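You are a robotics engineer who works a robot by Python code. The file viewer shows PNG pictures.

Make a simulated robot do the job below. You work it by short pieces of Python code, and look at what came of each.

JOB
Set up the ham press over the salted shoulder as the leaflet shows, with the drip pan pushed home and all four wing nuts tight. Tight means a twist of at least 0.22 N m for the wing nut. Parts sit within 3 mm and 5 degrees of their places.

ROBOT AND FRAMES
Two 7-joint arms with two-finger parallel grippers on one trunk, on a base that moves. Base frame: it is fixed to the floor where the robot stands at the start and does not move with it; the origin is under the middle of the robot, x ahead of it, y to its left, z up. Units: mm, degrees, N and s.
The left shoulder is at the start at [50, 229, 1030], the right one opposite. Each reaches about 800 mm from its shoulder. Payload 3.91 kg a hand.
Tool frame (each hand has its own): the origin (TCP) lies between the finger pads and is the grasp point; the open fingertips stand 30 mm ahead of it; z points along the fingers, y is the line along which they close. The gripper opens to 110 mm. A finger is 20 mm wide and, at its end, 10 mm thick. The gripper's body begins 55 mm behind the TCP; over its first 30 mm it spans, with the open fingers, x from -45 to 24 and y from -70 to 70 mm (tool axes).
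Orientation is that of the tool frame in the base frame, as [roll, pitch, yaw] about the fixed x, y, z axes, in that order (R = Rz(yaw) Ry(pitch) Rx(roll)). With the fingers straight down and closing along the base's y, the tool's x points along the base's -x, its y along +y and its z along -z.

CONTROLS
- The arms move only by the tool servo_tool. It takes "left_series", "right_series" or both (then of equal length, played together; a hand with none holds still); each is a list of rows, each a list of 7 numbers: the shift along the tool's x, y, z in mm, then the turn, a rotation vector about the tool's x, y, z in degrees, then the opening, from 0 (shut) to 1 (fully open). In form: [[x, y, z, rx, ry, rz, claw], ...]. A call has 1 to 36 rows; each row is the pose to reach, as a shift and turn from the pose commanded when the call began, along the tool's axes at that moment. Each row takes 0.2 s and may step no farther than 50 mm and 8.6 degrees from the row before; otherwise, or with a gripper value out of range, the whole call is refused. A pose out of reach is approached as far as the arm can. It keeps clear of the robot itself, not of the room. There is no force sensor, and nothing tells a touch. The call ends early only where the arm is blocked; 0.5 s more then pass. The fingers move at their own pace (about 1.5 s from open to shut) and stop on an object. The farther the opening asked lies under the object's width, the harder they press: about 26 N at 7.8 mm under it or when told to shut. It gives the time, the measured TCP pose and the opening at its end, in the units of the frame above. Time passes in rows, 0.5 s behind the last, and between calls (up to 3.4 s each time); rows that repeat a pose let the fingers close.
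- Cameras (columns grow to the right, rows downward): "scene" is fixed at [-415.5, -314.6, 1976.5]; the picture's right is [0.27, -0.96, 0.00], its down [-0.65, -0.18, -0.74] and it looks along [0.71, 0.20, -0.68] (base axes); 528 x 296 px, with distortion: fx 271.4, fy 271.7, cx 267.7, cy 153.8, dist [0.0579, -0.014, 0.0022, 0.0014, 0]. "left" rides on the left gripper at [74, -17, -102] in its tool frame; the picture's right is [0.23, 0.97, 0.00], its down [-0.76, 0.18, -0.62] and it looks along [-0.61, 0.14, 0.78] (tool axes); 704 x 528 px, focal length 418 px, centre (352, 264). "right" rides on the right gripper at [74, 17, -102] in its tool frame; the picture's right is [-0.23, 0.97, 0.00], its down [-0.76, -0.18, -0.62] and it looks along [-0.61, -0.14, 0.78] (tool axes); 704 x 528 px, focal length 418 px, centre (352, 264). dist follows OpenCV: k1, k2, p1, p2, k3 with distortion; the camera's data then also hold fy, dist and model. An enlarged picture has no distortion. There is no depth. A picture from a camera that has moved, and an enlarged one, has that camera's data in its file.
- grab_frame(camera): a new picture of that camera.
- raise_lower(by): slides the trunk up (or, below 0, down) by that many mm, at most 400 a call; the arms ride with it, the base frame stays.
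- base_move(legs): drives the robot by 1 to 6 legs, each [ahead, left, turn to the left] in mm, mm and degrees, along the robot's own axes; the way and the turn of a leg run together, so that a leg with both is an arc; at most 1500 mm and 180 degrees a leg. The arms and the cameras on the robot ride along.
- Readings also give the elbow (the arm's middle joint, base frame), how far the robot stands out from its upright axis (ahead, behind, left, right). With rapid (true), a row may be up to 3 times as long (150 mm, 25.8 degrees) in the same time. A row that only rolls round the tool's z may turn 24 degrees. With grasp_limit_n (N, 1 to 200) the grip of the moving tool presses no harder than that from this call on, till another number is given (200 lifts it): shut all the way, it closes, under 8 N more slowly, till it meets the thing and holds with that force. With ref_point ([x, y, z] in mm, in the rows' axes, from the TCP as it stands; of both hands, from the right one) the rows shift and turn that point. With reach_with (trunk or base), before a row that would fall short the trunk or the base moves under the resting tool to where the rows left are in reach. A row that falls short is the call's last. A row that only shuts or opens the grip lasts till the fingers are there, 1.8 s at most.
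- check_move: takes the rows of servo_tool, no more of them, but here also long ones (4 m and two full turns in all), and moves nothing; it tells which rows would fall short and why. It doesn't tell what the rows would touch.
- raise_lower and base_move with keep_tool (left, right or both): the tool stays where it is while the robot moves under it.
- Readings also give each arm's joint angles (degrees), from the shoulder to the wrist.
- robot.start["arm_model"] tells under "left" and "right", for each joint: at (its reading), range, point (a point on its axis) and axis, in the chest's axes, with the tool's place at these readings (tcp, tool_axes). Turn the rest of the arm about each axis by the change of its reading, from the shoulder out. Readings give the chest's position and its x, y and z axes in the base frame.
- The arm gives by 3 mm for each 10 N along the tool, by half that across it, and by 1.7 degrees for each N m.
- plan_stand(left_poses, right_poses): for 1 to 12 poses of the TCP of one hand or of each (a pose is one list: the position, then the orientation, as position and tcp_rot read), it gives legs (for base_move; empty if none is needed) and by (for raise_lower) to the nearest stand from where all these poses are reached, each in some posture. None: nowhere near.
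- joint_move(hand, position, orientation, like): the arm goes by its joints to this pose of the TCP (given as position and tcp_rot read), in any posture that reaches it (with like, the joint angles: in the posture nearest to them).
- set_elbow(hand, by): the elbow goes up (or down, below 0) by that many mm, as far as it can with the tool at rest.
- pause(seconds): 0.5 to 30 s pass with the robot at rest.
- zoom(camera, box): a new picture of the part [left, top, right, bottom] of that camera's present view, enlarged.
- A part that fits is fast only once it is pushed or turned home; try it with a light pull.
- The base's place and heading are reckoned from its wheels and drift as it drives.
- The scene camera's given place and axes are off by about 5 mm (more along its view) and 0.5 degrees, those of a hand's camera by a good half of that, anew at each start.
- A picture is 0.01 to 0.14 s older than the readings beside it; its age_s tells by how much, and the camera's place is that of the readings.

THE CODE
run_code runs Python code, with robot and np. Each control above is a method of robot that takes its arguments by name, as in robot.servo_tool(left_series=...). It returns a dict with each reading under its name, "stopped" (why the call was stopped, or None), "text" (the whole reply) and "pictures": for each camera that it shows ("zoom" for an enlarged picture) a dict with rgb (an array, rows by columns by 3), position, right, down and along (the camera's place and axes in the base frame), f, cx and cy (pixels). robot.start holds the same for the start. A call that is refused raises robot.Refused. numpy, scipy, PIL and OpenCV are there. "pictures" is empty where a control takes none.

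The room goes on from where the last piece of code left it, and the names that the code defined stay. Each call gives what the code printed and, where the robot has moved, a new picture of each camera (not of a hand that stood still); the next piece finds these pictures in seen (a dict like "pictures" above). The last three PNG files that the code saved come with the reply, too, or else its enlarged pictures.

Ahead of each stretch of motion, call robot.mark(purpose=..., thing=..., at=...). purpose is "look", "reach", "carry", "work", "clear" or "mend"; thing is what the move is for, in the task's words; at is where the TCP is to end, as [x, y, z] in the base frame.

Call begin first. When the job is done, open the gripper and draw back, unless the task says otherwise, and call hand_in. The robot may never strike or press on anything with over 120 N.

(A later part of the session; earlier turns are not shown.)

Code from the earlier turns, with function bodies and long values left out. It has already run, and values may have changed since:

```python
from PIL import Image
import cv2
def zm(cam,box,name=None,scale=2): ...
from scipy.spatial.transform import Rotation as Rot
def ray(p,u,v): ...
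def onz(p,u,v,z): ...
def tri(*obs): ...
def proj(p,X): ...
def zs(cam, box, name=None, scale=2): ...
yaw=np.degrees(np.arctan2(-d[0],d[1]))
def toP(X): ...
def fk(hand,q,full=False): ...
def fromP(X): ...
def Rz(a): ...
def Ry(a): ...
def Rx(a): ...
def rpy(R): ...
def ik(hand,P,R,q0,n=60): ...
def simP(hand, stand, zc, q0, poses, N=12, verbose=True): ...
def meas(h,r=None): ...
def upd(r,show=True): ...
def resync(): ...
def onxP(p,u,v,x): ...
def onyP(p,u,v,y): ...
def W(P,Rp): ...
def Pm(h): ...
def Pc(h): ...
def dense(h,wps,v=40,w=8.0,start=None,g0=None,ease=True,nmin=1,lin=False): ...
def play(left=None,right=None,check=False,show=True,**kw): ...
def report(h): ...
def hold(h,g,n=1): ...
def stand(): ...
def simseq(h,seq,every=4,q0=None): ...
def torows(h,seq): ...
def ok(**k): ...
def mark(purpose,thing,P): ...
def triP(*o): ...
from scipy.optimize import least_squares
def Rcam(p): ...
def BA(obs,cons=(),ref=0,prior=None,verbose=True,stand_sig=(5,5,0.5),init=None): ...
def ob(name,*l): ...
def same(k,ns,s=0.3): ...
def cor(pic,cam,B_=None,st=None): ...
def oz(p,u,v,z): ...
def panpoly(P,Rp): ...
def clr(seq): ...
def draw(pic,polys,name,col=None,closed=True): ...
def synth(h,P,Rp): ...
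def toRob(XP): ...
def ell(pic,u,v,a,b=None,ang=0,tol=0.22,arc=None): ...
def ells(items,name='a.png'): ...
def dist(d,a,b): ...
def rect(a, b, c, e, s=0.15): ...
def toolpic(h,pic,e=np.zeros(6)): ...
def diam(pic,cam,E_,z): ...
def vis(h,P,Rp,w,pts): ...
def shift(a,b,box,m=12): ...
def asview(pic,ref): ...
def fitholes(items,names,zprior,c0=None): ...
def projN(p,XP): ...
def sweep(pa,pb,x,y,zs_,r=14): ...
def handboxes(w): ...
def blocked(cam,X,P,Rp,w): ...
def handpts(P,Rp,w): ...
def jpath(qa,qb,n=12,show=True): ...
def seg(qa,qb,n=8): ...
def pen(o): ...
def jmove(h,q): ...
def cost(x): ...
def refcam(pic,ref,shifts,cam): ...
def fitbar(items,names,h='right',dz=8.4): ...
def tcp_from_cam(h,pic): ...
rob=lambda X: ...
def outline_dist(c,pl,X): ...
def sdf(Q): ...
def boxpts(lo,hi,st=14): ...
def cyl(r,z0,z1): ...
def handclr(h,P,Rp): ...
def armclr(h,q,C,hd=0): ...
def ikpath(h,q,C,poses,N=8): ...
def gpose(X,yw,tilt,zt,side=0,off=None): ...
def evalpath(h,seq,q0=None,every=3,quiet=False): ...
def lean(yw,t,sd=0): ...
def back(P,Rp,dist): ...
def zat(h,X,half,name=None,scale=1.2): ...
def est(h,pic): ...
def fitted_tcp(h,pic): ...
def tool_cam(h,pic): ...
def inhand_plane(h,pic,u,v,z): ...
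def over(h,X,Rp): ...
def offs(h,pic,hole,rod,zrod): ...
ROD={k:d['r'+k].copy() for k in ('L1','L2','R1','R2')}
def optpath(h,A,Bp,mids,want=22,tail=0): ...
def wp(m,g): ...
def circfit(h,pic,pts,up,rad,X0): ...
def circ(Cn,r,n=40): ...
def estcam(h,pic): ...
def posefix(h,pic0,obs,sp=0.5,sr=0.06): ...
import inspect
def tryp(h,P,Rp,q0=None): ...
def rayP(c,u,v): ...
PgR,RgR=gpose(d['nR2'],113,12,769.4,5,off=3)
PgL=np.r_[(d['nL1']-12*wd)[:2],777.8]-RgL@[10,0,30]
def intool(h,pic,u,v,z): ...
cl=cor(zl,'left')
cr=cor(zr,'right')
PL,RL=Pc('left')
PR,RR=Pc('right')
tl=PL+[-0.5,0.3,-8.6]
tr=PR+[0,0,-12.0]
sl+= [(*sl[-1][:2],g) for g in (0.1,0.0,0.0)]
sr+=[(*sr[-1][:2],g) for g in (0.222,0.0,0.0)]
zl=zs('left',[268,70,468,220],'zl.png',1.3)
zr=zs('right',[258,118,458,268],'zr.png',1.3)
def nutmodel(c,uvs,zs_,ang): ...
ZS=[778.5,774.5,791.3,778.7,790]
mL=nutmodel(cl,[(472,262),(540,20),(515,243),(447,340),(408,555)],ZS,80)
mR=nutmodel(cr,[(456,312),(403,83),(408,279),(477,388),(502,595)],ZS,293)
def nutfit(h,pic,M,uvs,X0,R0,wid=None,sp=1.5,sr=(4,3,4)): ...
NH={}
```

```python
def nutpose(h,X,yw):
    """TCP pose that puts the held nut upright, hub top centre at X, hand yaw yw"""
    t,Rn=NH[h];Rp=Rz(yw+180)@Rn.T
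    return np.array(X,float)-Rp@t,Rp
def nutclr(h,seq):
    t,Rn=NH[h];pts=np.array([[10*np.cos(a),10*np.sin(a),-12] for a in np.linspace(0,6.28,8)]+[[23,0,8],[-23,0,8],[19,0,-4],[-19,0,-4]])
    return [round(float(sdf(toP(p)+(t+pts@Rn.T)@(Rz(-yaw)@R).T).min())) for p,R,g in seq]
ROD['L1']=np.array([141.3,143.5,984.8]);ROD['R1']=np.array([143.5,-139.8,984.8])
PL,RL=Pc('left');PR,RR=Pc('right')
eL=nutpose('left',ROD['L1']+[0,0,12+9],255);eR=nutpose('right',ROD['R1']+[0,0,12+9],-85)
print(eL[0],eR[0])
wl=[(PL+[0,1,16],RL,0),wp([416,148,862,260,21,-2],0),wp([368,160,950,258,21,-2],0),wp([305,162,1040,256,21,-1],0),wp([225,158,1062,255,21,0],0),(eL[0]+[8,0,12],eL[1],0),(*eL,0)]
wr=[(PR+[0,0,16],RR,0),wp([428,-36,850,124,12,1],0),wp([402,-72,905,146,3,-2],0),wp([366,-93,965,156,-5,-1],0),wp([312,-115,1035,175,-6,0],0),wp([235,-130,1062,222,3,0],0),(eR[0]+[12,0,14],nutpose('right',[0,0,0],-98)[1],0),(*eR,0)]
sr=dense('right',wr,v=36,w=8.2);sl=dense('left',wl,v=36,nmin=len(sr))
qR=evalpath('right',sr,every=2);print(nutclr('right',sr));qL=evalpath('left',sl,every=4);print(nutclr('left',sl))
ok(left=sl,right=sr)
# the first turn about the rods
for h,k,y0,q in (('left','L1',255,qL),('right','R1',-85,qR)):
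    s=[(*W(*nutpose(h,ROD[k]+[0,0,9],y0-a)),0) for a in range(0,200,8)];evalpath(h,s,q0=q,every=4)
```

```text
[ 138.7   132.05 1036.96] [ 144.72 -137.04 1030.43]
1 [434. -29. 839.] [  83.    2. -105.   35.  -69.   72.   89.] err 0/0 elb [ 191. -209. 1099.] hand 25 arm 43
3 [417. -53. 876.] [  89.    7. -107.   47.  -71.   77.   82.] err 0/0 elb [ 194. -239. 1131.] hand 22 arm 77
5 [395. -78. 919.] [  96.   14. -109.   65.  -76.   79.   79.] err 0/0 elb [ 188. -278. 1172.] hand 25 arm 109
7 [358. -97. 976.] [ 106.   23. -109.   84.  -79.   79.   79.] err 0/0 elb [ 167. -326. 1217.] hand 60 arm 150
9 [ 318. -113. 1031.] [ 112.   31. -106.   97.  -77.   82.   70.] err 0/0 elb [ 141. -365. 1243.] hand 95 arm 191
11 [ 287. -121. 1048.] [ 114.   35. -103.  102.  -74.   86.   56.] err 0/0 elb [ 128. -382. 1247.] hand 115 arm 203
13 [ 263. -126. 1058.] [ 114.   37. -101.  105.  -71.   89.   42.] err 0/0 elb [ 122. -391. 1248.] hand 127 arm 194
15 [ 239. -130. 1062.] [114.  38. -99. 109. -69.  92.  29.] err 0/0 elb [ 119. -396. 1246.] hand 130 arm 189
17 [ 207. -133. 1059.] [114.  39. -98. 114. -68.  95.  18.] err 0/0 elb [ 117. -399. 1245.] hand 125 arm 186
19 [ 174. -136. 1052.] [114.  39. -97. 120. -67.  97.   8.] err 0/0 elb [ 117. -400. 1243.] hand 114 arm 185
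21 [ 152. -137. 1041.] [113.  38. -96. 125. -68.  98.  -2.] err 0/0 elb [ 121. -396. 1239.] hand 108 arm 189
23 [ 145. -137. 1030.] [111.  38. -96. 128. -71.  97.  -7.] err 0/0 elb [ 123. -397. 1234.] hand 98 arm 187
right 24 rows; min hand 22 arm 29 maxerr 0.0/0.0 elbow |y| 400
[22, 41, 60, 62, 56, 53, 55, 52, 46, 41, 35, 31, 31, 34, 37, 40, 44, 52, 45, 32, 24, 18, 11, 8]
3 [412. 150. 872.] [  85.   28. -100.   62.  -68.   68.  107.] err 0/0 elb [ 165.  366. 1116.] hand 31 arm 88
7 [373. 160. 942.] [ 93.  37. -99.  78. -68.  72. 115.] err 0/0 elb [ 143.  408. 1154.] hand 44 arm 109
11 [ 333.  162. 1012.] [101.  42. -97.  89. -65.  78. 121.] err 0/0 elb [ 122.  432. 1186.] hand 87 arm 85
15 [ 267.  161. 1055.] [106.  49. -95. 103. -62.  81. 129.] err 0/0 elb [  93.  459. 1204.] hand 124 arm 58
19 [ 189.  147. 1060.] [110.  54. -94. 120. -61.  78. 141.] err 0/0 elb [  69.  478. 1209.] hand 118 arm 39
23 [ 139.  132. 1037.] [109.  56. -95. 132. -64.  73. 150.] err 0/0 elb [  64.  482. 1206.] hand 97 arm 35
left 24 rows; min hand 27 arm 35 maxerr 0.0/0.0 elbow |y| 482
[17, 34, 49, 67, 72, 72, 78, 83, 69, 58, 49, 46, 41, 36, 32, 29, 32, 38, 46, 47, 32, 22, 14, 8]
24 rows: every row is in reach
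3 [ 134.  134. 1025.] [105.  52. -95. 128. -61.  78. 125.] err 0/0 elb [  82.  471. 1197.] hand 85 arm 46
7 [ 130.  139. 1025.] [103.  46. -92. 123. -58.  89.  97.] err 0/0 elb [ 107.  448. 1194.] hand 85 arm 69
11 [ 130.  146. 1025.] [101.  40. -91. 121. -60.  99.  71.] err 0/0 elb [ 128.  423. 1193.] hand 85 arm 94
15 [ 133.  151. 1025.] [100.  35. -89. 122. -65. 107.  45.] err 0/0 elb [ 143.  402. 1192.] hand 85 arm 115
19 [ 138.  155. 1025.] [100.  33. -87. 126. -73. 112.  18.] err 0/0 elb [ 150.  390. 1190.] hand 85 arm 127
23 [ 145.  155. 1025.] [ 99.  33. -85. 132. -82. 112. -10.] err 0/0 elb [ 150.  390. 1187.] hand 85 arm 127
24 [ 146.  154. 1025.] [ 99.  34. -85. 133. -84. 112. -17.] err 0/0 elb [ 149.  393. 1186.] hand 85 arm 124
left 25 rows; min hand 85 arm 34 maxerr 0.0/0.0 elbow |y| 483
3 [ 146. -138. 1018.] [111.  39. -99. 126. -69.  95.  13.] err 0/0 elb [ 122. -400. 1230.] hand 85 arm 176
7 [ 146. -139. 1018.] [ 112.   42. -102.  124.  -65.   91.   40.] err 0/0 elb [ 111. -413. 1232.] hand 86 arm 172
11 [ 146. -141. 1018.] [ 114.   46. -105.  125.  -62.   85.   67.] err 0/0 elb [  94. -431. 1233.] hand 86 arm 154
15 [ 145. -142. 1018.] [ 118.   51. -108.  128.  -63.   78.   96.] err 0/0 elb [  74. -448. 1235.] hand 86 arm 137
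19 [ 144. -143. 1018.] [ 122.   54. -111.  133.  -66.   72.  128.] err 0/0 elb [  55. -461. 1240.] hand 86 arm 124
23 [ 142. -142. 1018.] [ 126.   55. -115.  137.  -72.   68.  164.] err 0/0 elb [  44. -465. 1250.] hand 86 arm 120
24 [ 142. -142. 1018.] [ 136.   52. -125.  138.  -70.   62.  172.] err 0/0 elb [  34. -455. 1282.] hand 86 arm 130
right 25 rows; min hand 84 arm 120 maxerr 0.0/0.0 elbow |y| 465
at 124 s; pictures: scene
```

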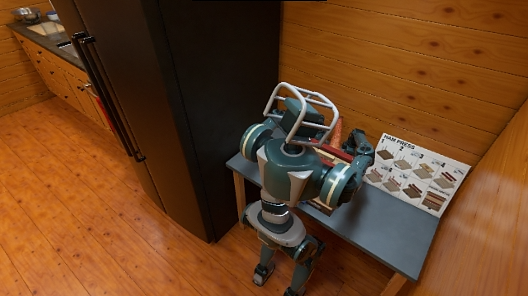

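```python
oR=np.array([-0.3,-0.7,1.2]);oL=np.array([0.7,1.6,1.5])
eL=nutpose('left',ROD['L1']+oL+[0,0,12+9],240);eR=nutpose('right',ROD['R1']+oR+[0,0,12+9],-85)
wl=[(PL+[0,1,16],RL,0),wp([416,148,862,260,21,-2],0),wp([368,160,950,256,21,-2],0),wp([305,158,1040,251,21,-1],0),wp([225,148,1062,246,21,0],0),(eL[0]+[8,0,12],eL[1],0),(*eL,0)]
wr[-2:]=[(eR[0]+[12,0,14],nutpose('right',[0,0,0],-98)[1],0),(*eR,0)]
sr=dense('right',wr,v=36,w=8.2);sl=dense('left',wl,v=36,nmin=len(sr))
evalpath('left',sl,quiet=True);print(nutclr('left',sl))
if ok(left=sl,right=sr):
    mark('carry','wing nuts to the front rods',eL[0])
    r=play(left=sl,right=sr)
    zl=zs('left',[268,70,468,220],'zl.png',1.3)
    zr=zs('right',[258,118,458,268],'zr.png',1.3)
    print(r['text'][-900:])
```

```text
left 24 rows; min hand 27 arm 41 maxerr 0.0/0.0 elbow |y| 476
[17, 33, 49, 67, 72, 73, 78, 82, 69, 59, 50, 46, 42, 37, 30, 27, 31, 34, 43, 49, 34, 24, 16, 9]
24 rows: every row is in reach
left P [ 135.93  132.84 1036.5 ] rpyP [  -0.6   -20.8  -118.92] grip 2.8 q [107.  54. -93. 129. -61.  77. 135.] elbP [  74.  474. 1199.] cmd-meas [0.6  1.88 1.96] [ 0.12 -0.01 -0.01] chest z 1143.2
right P [ 144.6  -137.55 1030.3 ] rpyP [ -3.1  -11.6  -83.72] grip 19.2 q [112.  39. -97. 128. -71.  97.  -8.] elbP [ 120. -397. 1235.] cmd-meas [-0.18 -0.2   1.33] [-0.11  0.02 -0.2 ] chest z 1143.2
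clock: 129.6
left_position: [698.6, -174.7, 1036.5]
left_tcp_rot: [-179.4, 20.8, 38.5]
left_grip_width: 2.8
left_joint angles: [106.9, 53.5, -93.3, 129.0, -60.8, 77.2, 134.7]
left_elbow: [772.3, 164.4, 1199.0]
right_position: [602.8, -427.7, 1030.3]
right_tcp_rot: [-176.9, 11.6, 73.7]
right_grip_width: 19.2
right_joint angles: [112.2, 38.6, -97.1, 128.3, -70.7, 96.8, -7.9]
right_elbow: [481.0, -657.8, 1234.9]
left joints allow a turn about the tool's z of: [320.0, -40.0]
right joints allow a turn about the tool's z of: [210.0, -170.0]
trunk travel left (down, up): [-363.0, 140.0]
robot x, y, heading: [372.7, -172.6, -22.6]
stands out: [385.0, 295.0, 526.0, 468.0]
chest position: [371.9, -173.4, 1143.2]
chest axes: [[0.9242, -0.382, 0.0], [0.382, 0.9242, 0.0], [0.0, 0.0, 1.0]]
at 130 s; pictures: scene, right, left, zl.png, zr.png
```

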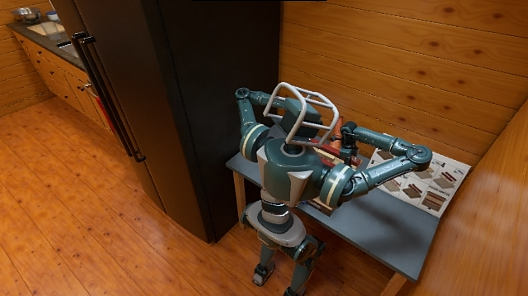

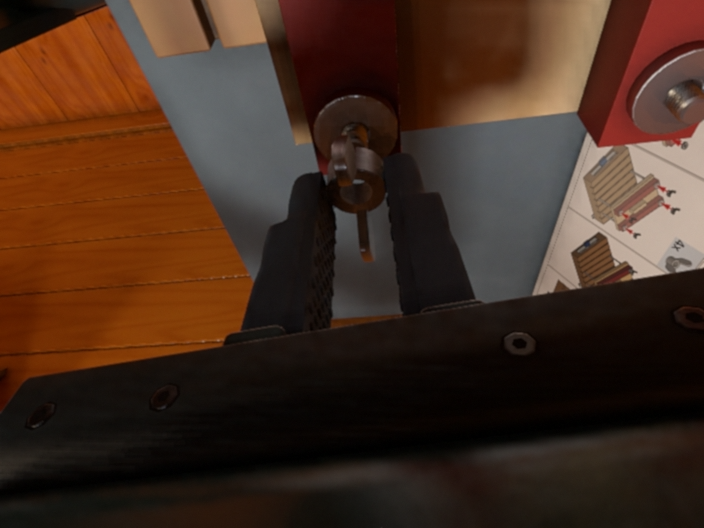

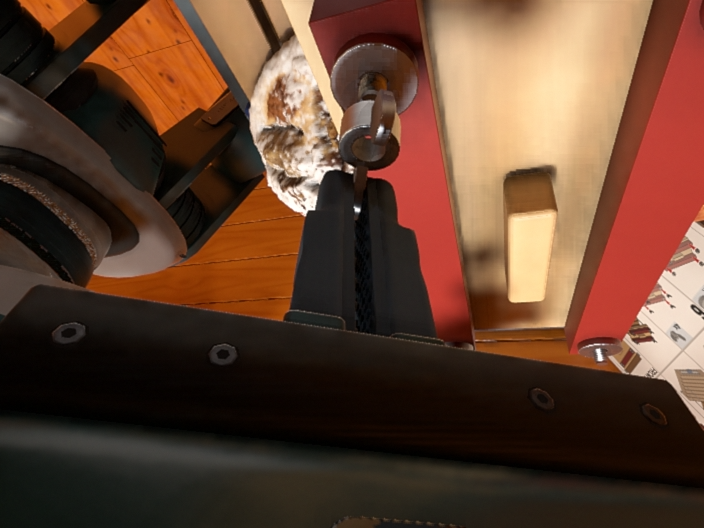

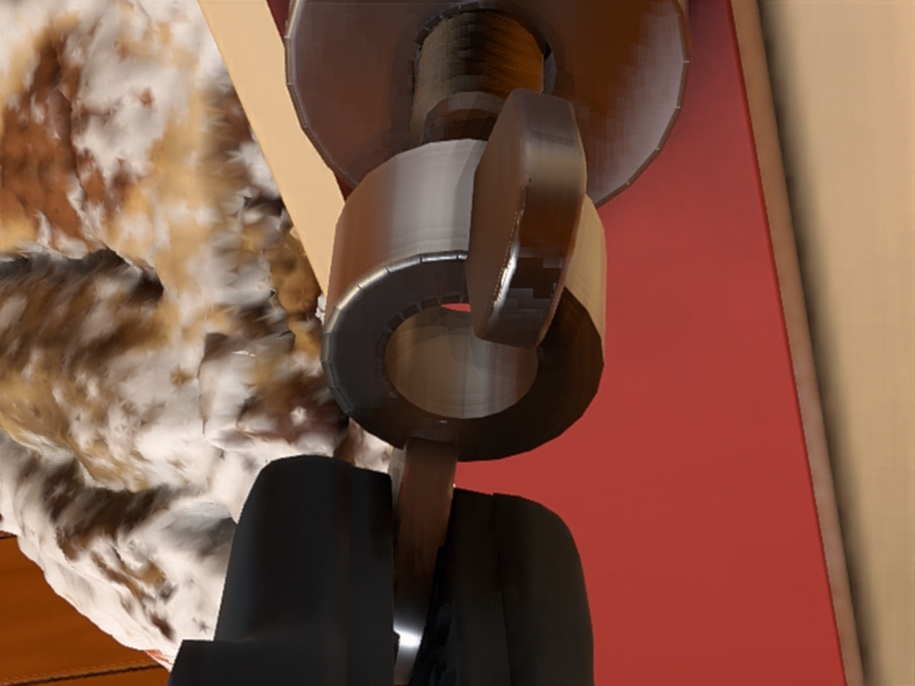

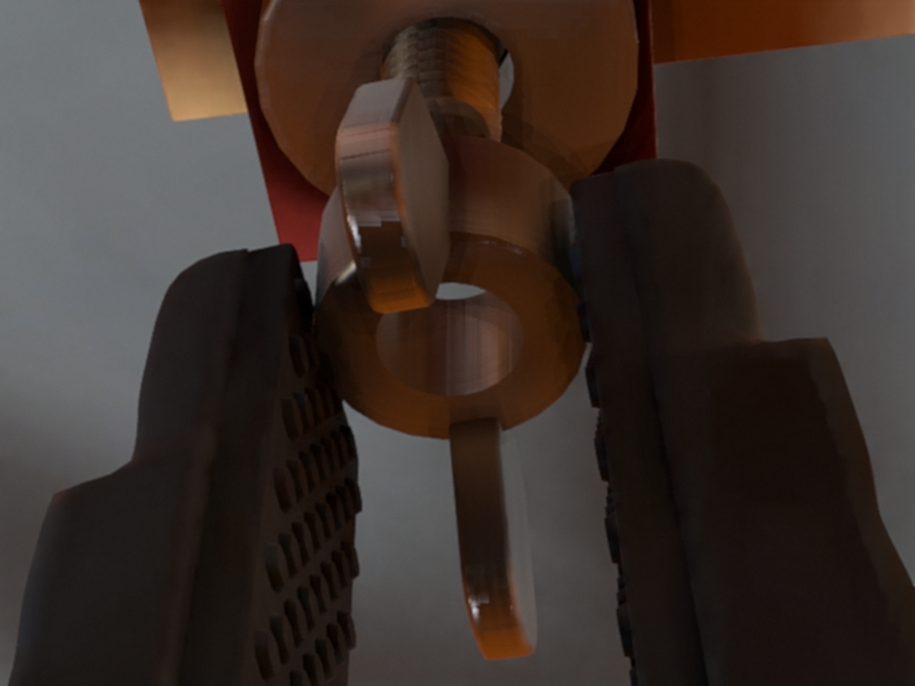

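```python
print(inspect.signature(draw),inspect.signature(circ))
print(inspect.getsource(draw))
NH['right']=nutfit('right',zr,mR,[(450,340),(389,81),(403,312),(475,421),(507,658)],*(lambda P,Rp:(P+Rp@NH['right'][0],Rp@NH['right'][1]))(*tcp_from_cam('right',zr)),wid=586-313,sp=0.5)
def nutP(h,pic):
    P,Rp=tcp_from_cam(h,pic);return P+Rp@NH[h][0],Rp@NH[h][1]
def ring(c,X,r,Rn=np.eye(3),n=48): return np.array([proj(c,fromP(X+Rn@[r*np.cos(a),r*np.sin(a),0])) for a in np.linspace(0,2*np.pi,n)])
def overlay(h,pic,rod,name,nut=True,gain=1.5):
    c=cor(pic,h);im=np.clip((pic['rgb']/255.)**(1/gain)*255,0,255).astype(np.uint8).copy()
    def pl(pts,col):
        for p in pts[::1]: cv2.circle(im,(int(round(p[0])),int(round(p[1]))),1,col,-1)
    pl(ring(c,rod,4.0),(0,255,0));pl(ring(c,rod+[0,0,-2.4],4.0),(0,255,0));pl(ring(c,rod+[0,0,-3.4],5),(0,255,255));pl(ring(c,rod+[0,0,-9.6],5),(0,255,255));pl(ring(c,rod+[0,0,-9.6],15.85,n=90),(255,255,0))
    if nut:
        X,Rn=nutP(h,pic);pl(ring(c,X,10,Rn,70),(255,0,255));pl(ring(c,X,5.3,Rn),(255,0,255));pl(ring(c,X-12*Rn[:,2],10,Rn,70),(80,80,255));pl(ring(c,X-12*Rn[:,2],5.3,Rn),(80,80,255))
        print(h,'nut bottom',X-12*Rn[:,2],'axis',Rn[:,2].round(3).tolist(),'rod',rod)
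    Image.fromarray(im).save(name)
zl=zs('left',[300,25,450,175],None,1.6);zr=zs('right',[280,80,430,230],None,1.6)
overlay('left',zl,ROD['L1'],'zl.png');overlay('right',zr,ROD['R1'],'zr.png')
```

```text
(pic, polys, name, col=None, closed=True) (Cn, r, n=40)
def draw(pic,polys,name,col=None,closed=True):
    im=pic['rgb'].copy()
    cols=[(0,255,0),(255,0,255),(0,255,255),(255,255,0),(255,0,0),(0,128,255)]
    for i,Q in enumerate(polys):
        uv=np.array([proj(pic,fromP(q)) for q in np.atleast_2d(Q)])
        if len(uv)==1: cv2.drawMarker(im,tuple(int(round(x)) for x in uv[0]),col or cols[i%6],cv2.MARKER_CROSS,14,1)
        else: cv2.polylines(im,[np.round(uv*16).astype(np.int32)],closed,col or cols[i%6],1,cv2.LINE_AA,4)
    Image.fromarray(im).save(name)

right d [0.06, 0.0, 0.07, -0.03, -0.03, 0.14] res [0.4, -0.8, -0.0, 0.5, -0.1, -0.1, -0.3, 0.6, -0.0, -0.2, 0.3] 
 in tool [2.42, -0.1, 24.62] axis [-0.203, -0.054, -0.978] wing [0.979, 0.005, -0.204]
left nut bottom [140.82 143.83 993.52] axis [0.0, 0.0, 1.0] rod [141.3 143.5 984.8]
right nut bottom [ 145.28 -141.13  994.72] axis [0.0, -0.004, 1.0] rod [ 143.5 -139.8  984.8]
at 130 s; pictures: zl.png, zr.png
```

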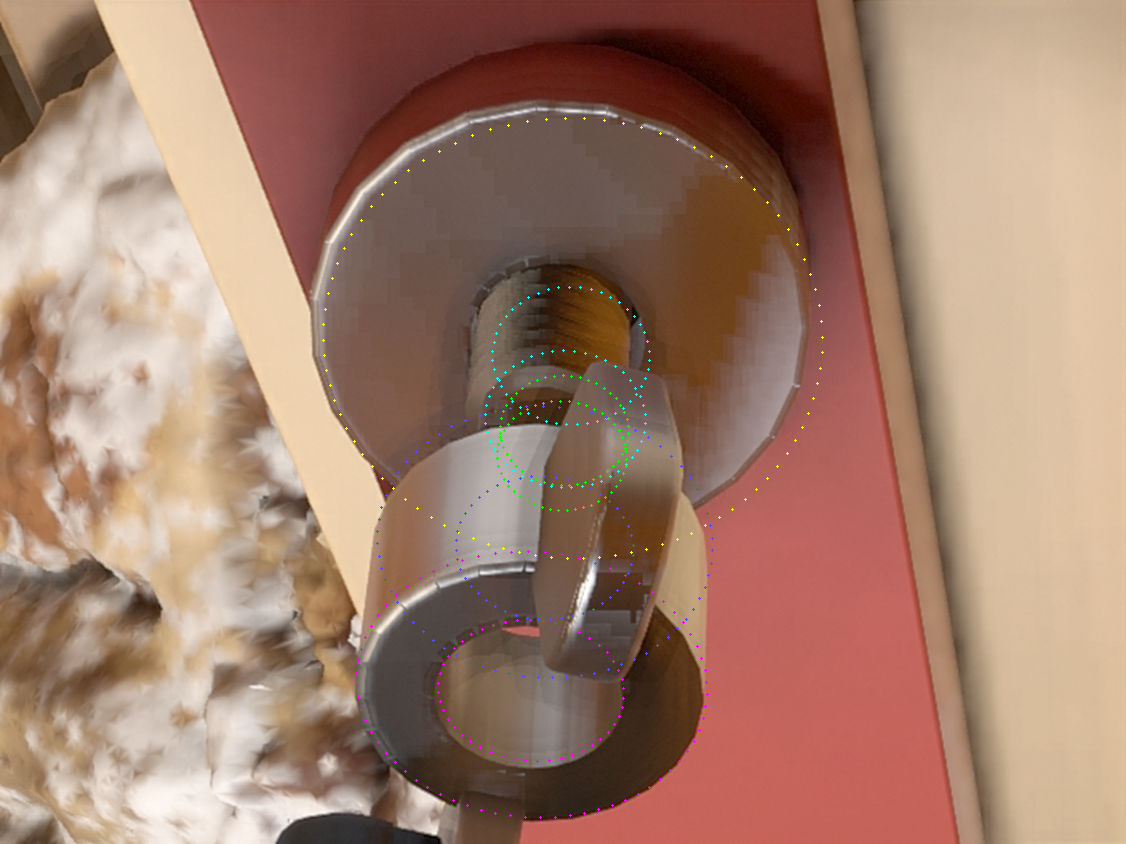

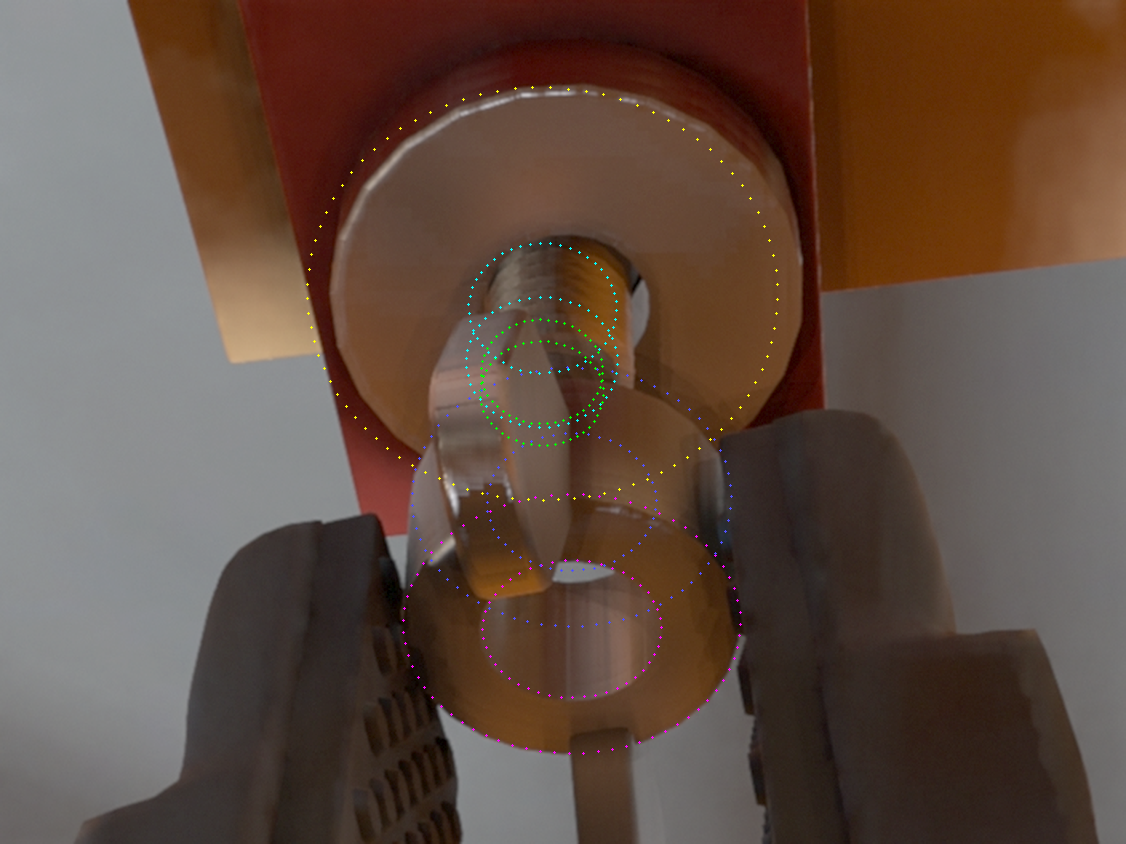

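```python
def bright(pic,name,g=1.8):
    Image.fromarray(np.clip((pic['rgb']/255.)**(1/g)*255,0,255).astype(np.uint8)).save(name)
zl2=zs('left',[345,68,405,113],None,1.2);zr2=zs('right',[326,118,386,163],None,1.2)
bright(zl2,'zl.png');bright(zr2,'zr.png')
```

```text
at 130 s; pictures: zl.png, zr.png
```

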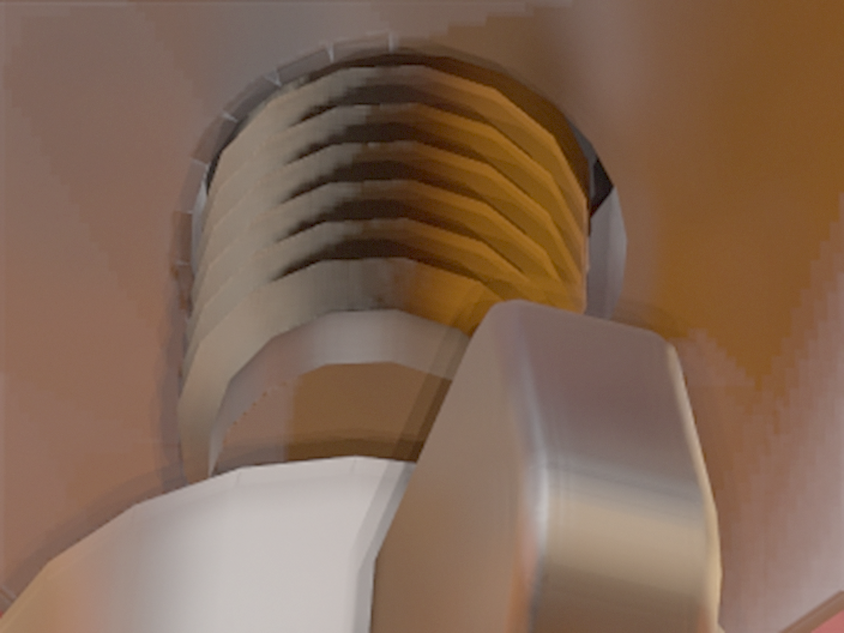

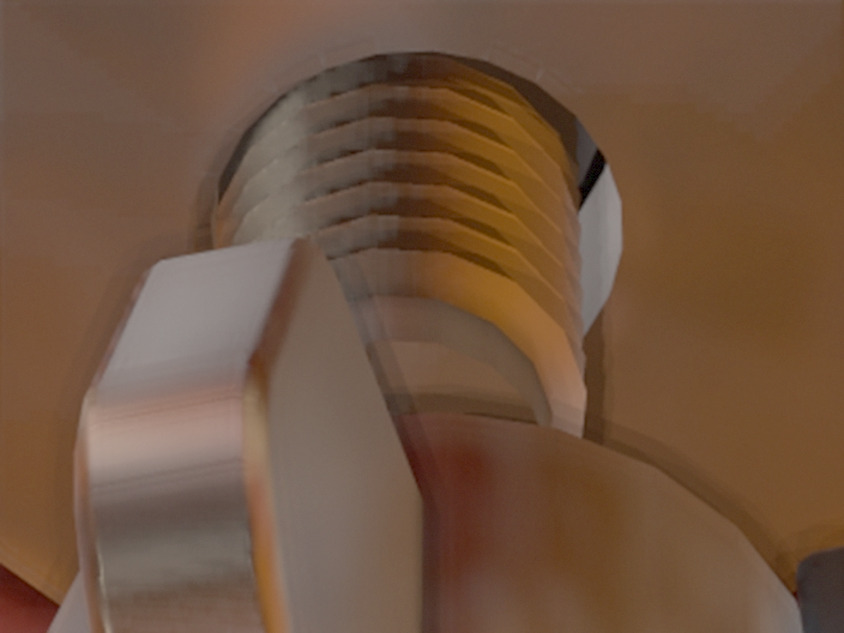

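```python
def rodfit(h,pic,rod,vtop=None,umin=None,umax=None,vcrest=None,low=None):
    c=cor(pic,h)
    def rs(e):
        X=rod+[e[0],e[1],0];o=[]
        if vtop is not None: o.append(ring(c,X,3.9,n=120)[:,1].min()-vtop)
        cr_=ring(c,X+[0,0,-3.0],5,n=120)
        if umin is not None: o.append(cr_[:,0].min()-umin)
        if umax is not None: o.append(cr_[:,0].max()-umax)
        if vcrest is not None: o.append(cr_[:,1].min()-vcrest)
        if low is not None:
            lo=ring(c,X+[0,0,-10.5],5,n=120);o+=[lo[:,0].min()-low[0],lo[:,0].max()-low[1]]
        return np.array(o)
    s=least_squares(rs,[0,0],diff_step=None,x_scale=1.0);X=rod+[*s.x,0];Xn,Rn=nutP(h,pic);nb=Xn-12*Rn[:,2]
    print(h,'rod',X,'res',s.fun.round(0),'nut bottom',nb,'need',(X-nb).round(2));return X-nb
nl=rodfit('left',zl2,ROD['L1'],vtop=362,umin=178,vcrest=258,low=(200,590))
nr=rodfit('right',zr2,ROD['R1'],vtop=341,umax=586,vcrest=250,low=(214,580))
for h,pic in (('left',zl2),('right',zr2)): print(Pc(h)[0]-Pm(h)[0],Pc(h)[0]-tcp_from_cam(h,pic)[0])
```

```text
left rod [140.34 144.59 984.8 ] res [ 8. -2. -8. -0.  2.] nut bottom [140.82 143.83 993.52] need [-0.49  0.76 -8.72]
right rod [ 144.5  -140.74  984.8 ] res [ 7. -0. -7. -0.  1.] nut bottom [ 145.28 -141.13  994.72] need [-0.78  0.39 -9.92]
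[0.6  1.88 1.96] [1.18 1.25 1.78]
[-0.18 -0.2   1.33] [-2.03  0.77  0.35]
at 130 s; pictures: none, as the robot has not moved
```

```python
PL,RL=Pc('left');PR,RR=Pc('right')
tl=PL+[-0.45,0.6,-11.0];tr=PR+[-0.6,0.3,-12.0]
sl=dense('left',[(PL+[-0.45,0.6,-5],RL,0),(tl,RL,0)],v=4,nmin=4);sr=dense('right',[(PR+[-0.6,0.3,-6],RR,0),(tr,RR,0)],v=4,nmin=4)
mark('carry','wing nuts onto the front rods',tl)
r=play(left=sl,right=sr)
zl=zs('left',[300,55,450,205],None,1.4);zr=zs('right',[280,100,430,250],None,1.4)
overlay('left',zl,ROD['L1'],'zl0.png');overlay('right',zr,ROD['R1'],'zr0.png')
bright(zl,'zl.png',1.5);bright(zr,'zr.png',1.5)
```

```text
left P [ 135.72  134.38 1025.7 ] rpyP [  -0.7   -20.8  -118.82] grip 2.8 q [106.  54. -94. 130. -62.  76. 134.] elbP [  76.  479. 1197.] cmd-meas [0.36 0.94 1.76] [ 0.08 -0.09 -0.07] chest z 1143.2
right P [ 144.5  -137.05 1018.4 ] rpyP [ -3.1  -11.6  -83.92] grip 19.2 q [111.  38. -98. 129. -73.  96.  -7.] elbP [ 124. -397. 1229.] cmd-meas [-0.68 -0.4   1.23] [-0.11  0.02  0.  ] chest z 1143.2
left nut bottom [140.6  144.06 982.62] axis [-0.0, -0.001, 1.0] rod [141.3 143.5 984.8]
right nut bottom [ 143.9  -140.16  981.24] axis [-0.002, -0.002, 1.0] rod [ 143.5 -139.8  984.8]
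at 131 s; pictures: scene, right, left, zr0.png, zl.png, zr.png
```

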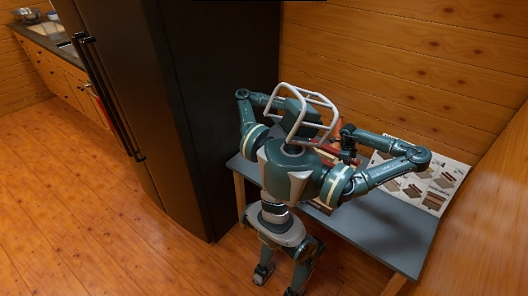

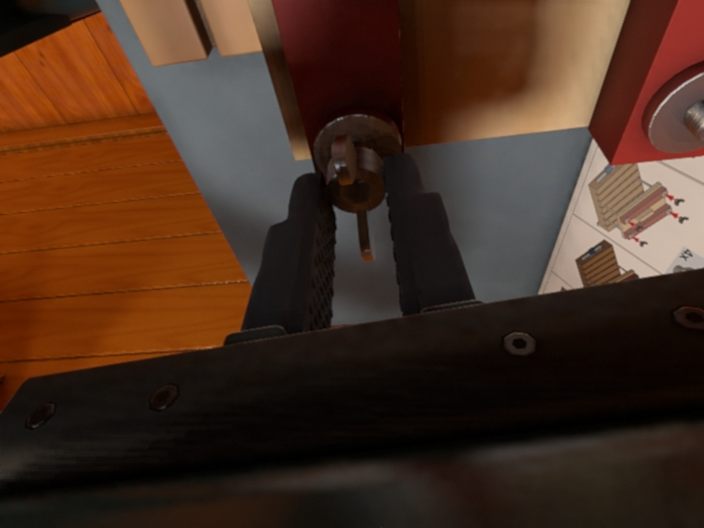

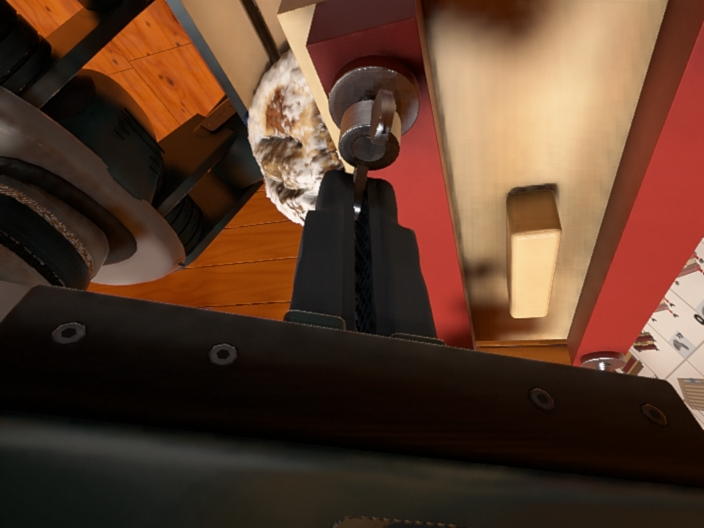

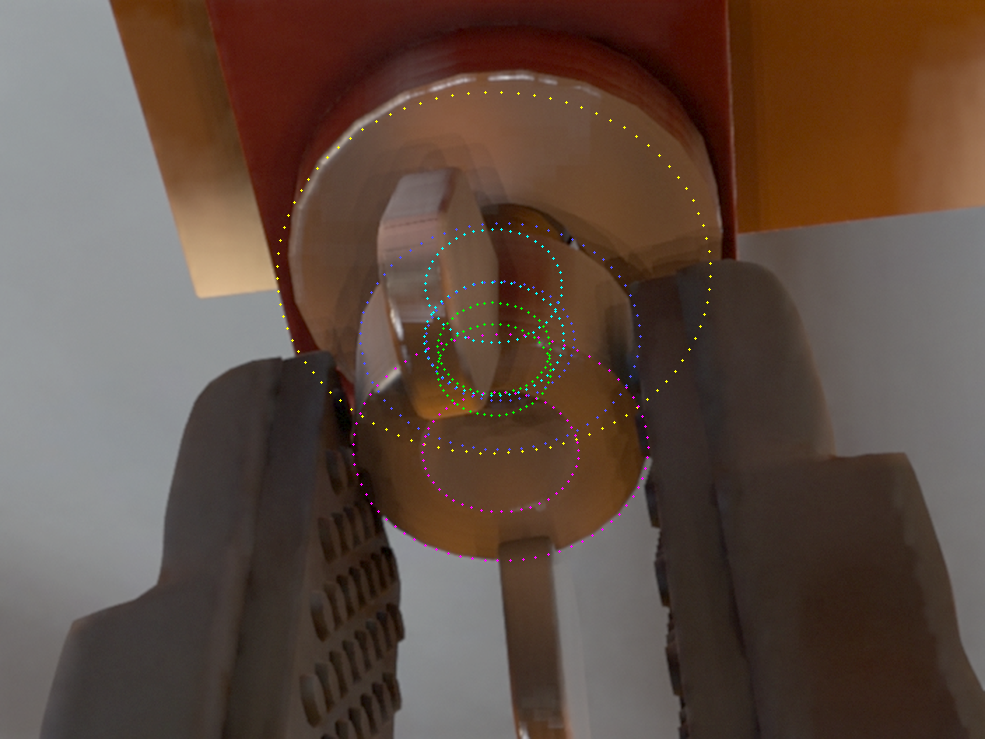

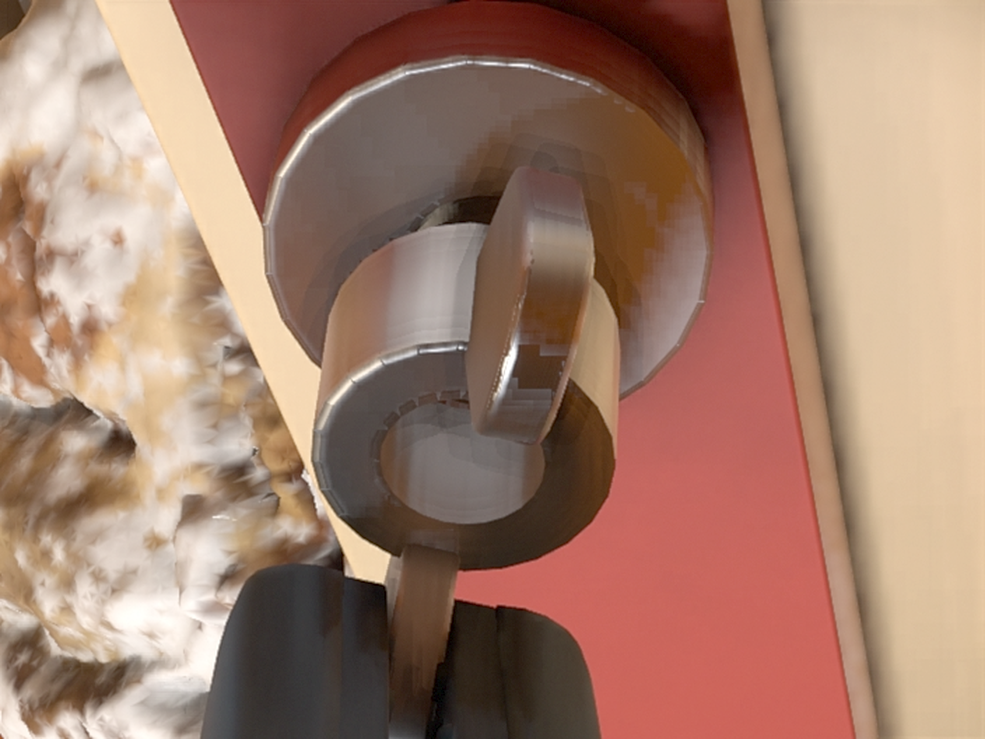

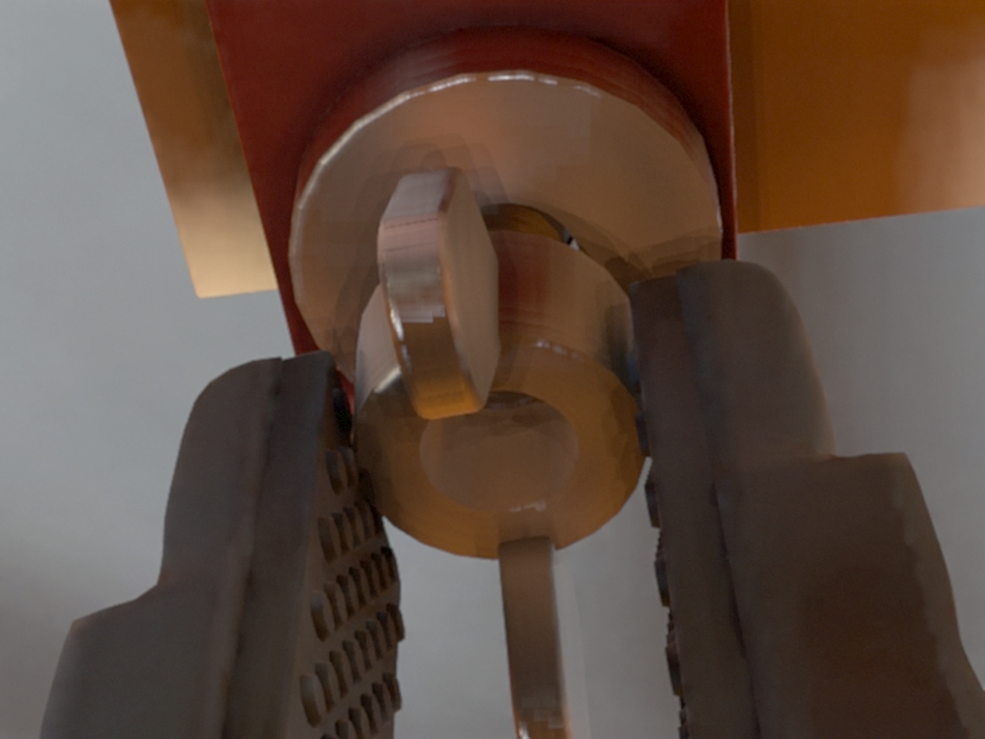

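```python
def cone(h,ang,dz,step=8.2,dz0=0,dxy=(0,0),g=0):
    """turn about the held nut's axis (vertical), ang<0 clockwise; dz0 is pressed first, dz over the turn"""
    P,Rp=Pc(h);X=P+Rp@NH[h][0];n=int(np.ceil(abs(ang)/step));out=[]
    if dz0: out.append((*W(P+[0,0,dz0],Rp),g))
    for i in range(1,n+1):
        f=i/n;Rr=Rz(ang*f);out.append((*W(X+Rr@(P-X)+[dxy[0]*f,dxy[1]*f,dz0+dz*f],Rr@Rp),g))
    return out
def gap(h,pic,pts):
    """washer top rim pixels -> washer centre in the tool frame and its height under the nut's bottom"""
    c=cor(pic,h);Xn,Rn=nutP(h,pic);nb=Xn-12*Rn[:,2]
    def rs(e):
        R_=ring(c,nb+e,15.85,n=720);return np.array([np.sign(np.linalg.norm(np.array(p)-R_.mean(0))-np.linalg.norm(R_[np.linalg.norm(R_-p,axis=1).argmin()]-R_.mean(0)))*np.linalg.norm(R_-p,axis=1).min() for p in pts])
    s=least_squares(rs,[0,0,-7.],diff_step=None);print(h,'washer rel nut bottom',s.x.round(2),s.fun.round(1));return s.x
zl_a,zr_a=zl,zr
sl=cone('left',-90,-0.4,dz0=-1.8);sr=cone('right',-90,-0.4,dz0=-1.6)
if ok(left=sl,right=sr):
    mark('work','wing nuts on the front rods',toP(sl[-1][0]))
    r=play(left=sl,right=sr)
    zl=zs('left',[300,55,450,205],None,1.4);zr=zs('right',[280,100,430,250],None,1.4)
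    overlay('left',zl,ROD['L1'],'zl0.png');overlay('right',zr,ROD['R1'],'zr0.png')
    bright(zl,'zl.png',1.5);bright(zr,'zr.png',1.5)
```

```text
12 rows: every row is in reach
left P [ 130.77  148.89 1024.4 ] rpyP [ -0.3  -20.8  150.78] grip 2.8 q [101.  38. -90. 121. -62. 104.  56.] elbP [ 135.  413. 1194.] cmd-meas [0.4  2.28 0.86] [ 0.23 -0.26  0.19] chest z 1143.7
right P [ 145.47 -141.2  1018.3 ] rpyP [  -3.3   -11.2  -173.82] grip 19.2 q [ 115.   47. -105.  126.  -62.   84.   69.] elbP [  93. -432. 1235.] cmd-meas [-0.06 -0.16 -0.67] [-0.22  0.48 -0.06] chest z 1143.7
left nut bottom [140.36 144.95 981.08] axis [0.004, 0.004, 1.0] rod [141.3 143.5 984.8]
right nut bottom [ 142.48 -140.88  982.23] axis [-0.007, -0.001, 1.0] rod [ 143.5 -139.8  984.8]
at 134 s; pictures: scene, right, left, zr0.png, zl.png, zr.png
```

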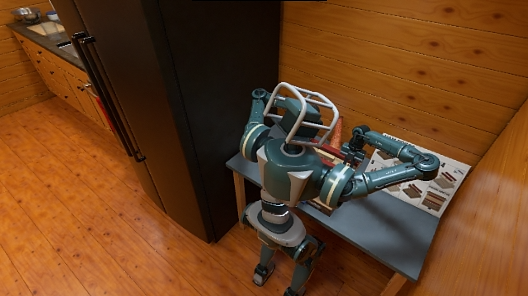

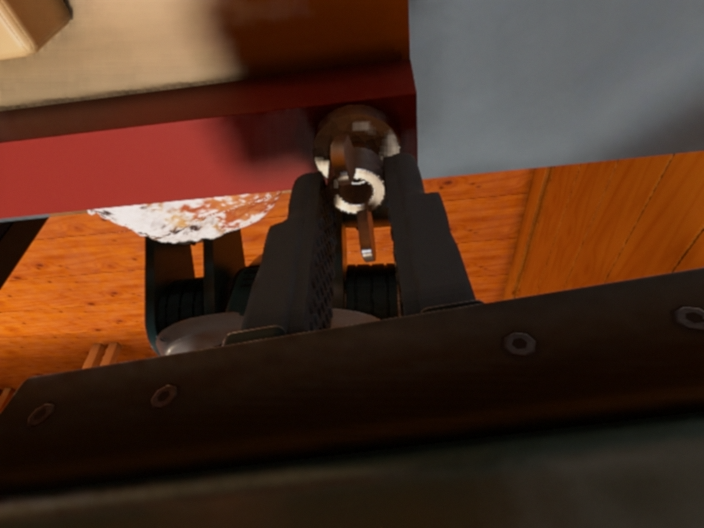

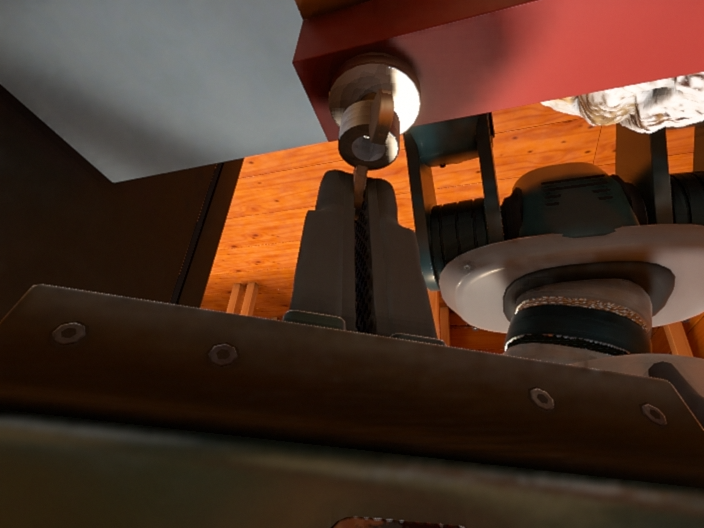

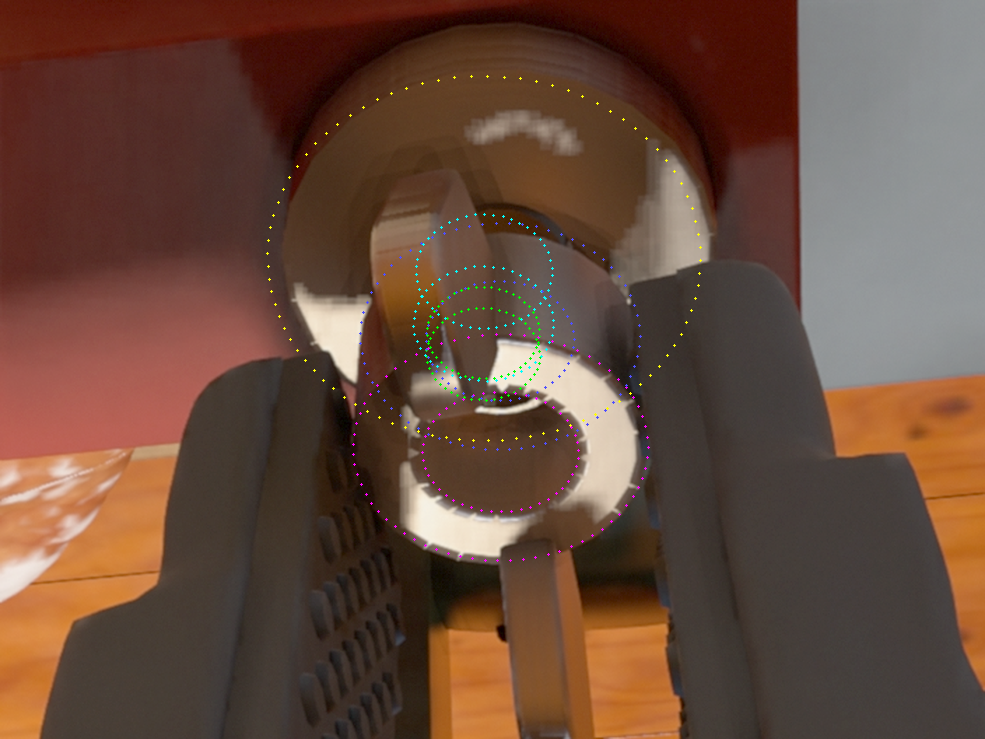

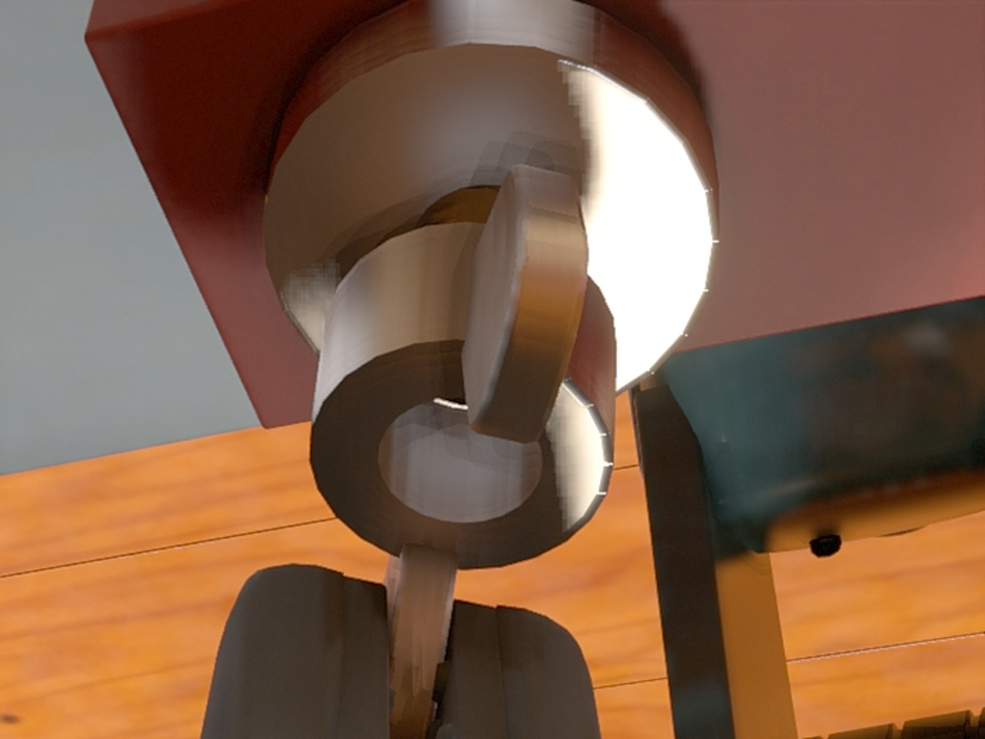

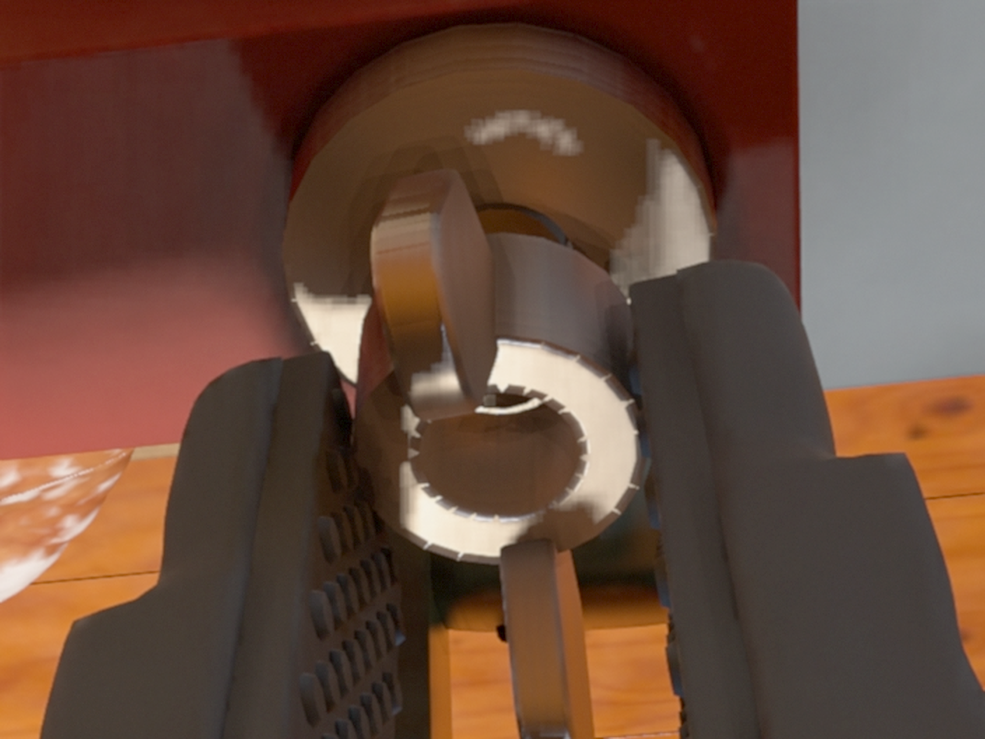

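```python
sl=cone('left',-90,-0.6,dxy=(0,-0.5));sr=cone('right',-88,-0.3)
if ok(left=sl,right=sr):
    mark('work','wing nuts on the front rods',toP(sl[-1][0]))
    r=play(left=sl,right=sr)
    zl=zs('left',[300,55,450,205],None,1.4);zr=zs('right',[280,100,430,250],None,1.4)
    overlay('left',zl,ROD['L1'],'zl0.png');overlay('right',zr,ROD['R1'],'zr0.png')
    bright(zl,'zl.png',1.5);bright(zr,'zr.png',1.5)
```

```text
11 rows: every row is in reach
left P [ 145.9   154.96 1025.4 ] rpyP [ -0.5  -20.7   60.68] grip 2.8 q [111.  34. -96. 134. -81. 101. -22.] elbP [ 135.  396. 1237.] cmd-meas [ 1.12  0.62 -0.74] [-0.08 -0.12  0.36] chest z 1142.7
right P [ 141.83 -142.6  1015.7 ] rpyP [ -3.   -11.9   97.88] grip 19.2 q [ 127.   55. -116.  137.  -70.   68.  157.] elbP [  46. -465. 1250.] cmd-meas [-0.24 -0.38  1.63] [-0.18 -0.16  0.18] chest z 1142.7
left nut bottom [140.67 144.88 982.12] axis [0.003, -0.001, 1.0] rod [141.3 143.5 984.8]
right nut bottom [ 142.89 -139.44  982.3 ] axis [0.003, -0.0, 1.0] rod [ 143.5 -139.8  984.8]
at 136 s; pictures: scene, right, left, zr0.png, zl.png, zr.png
```

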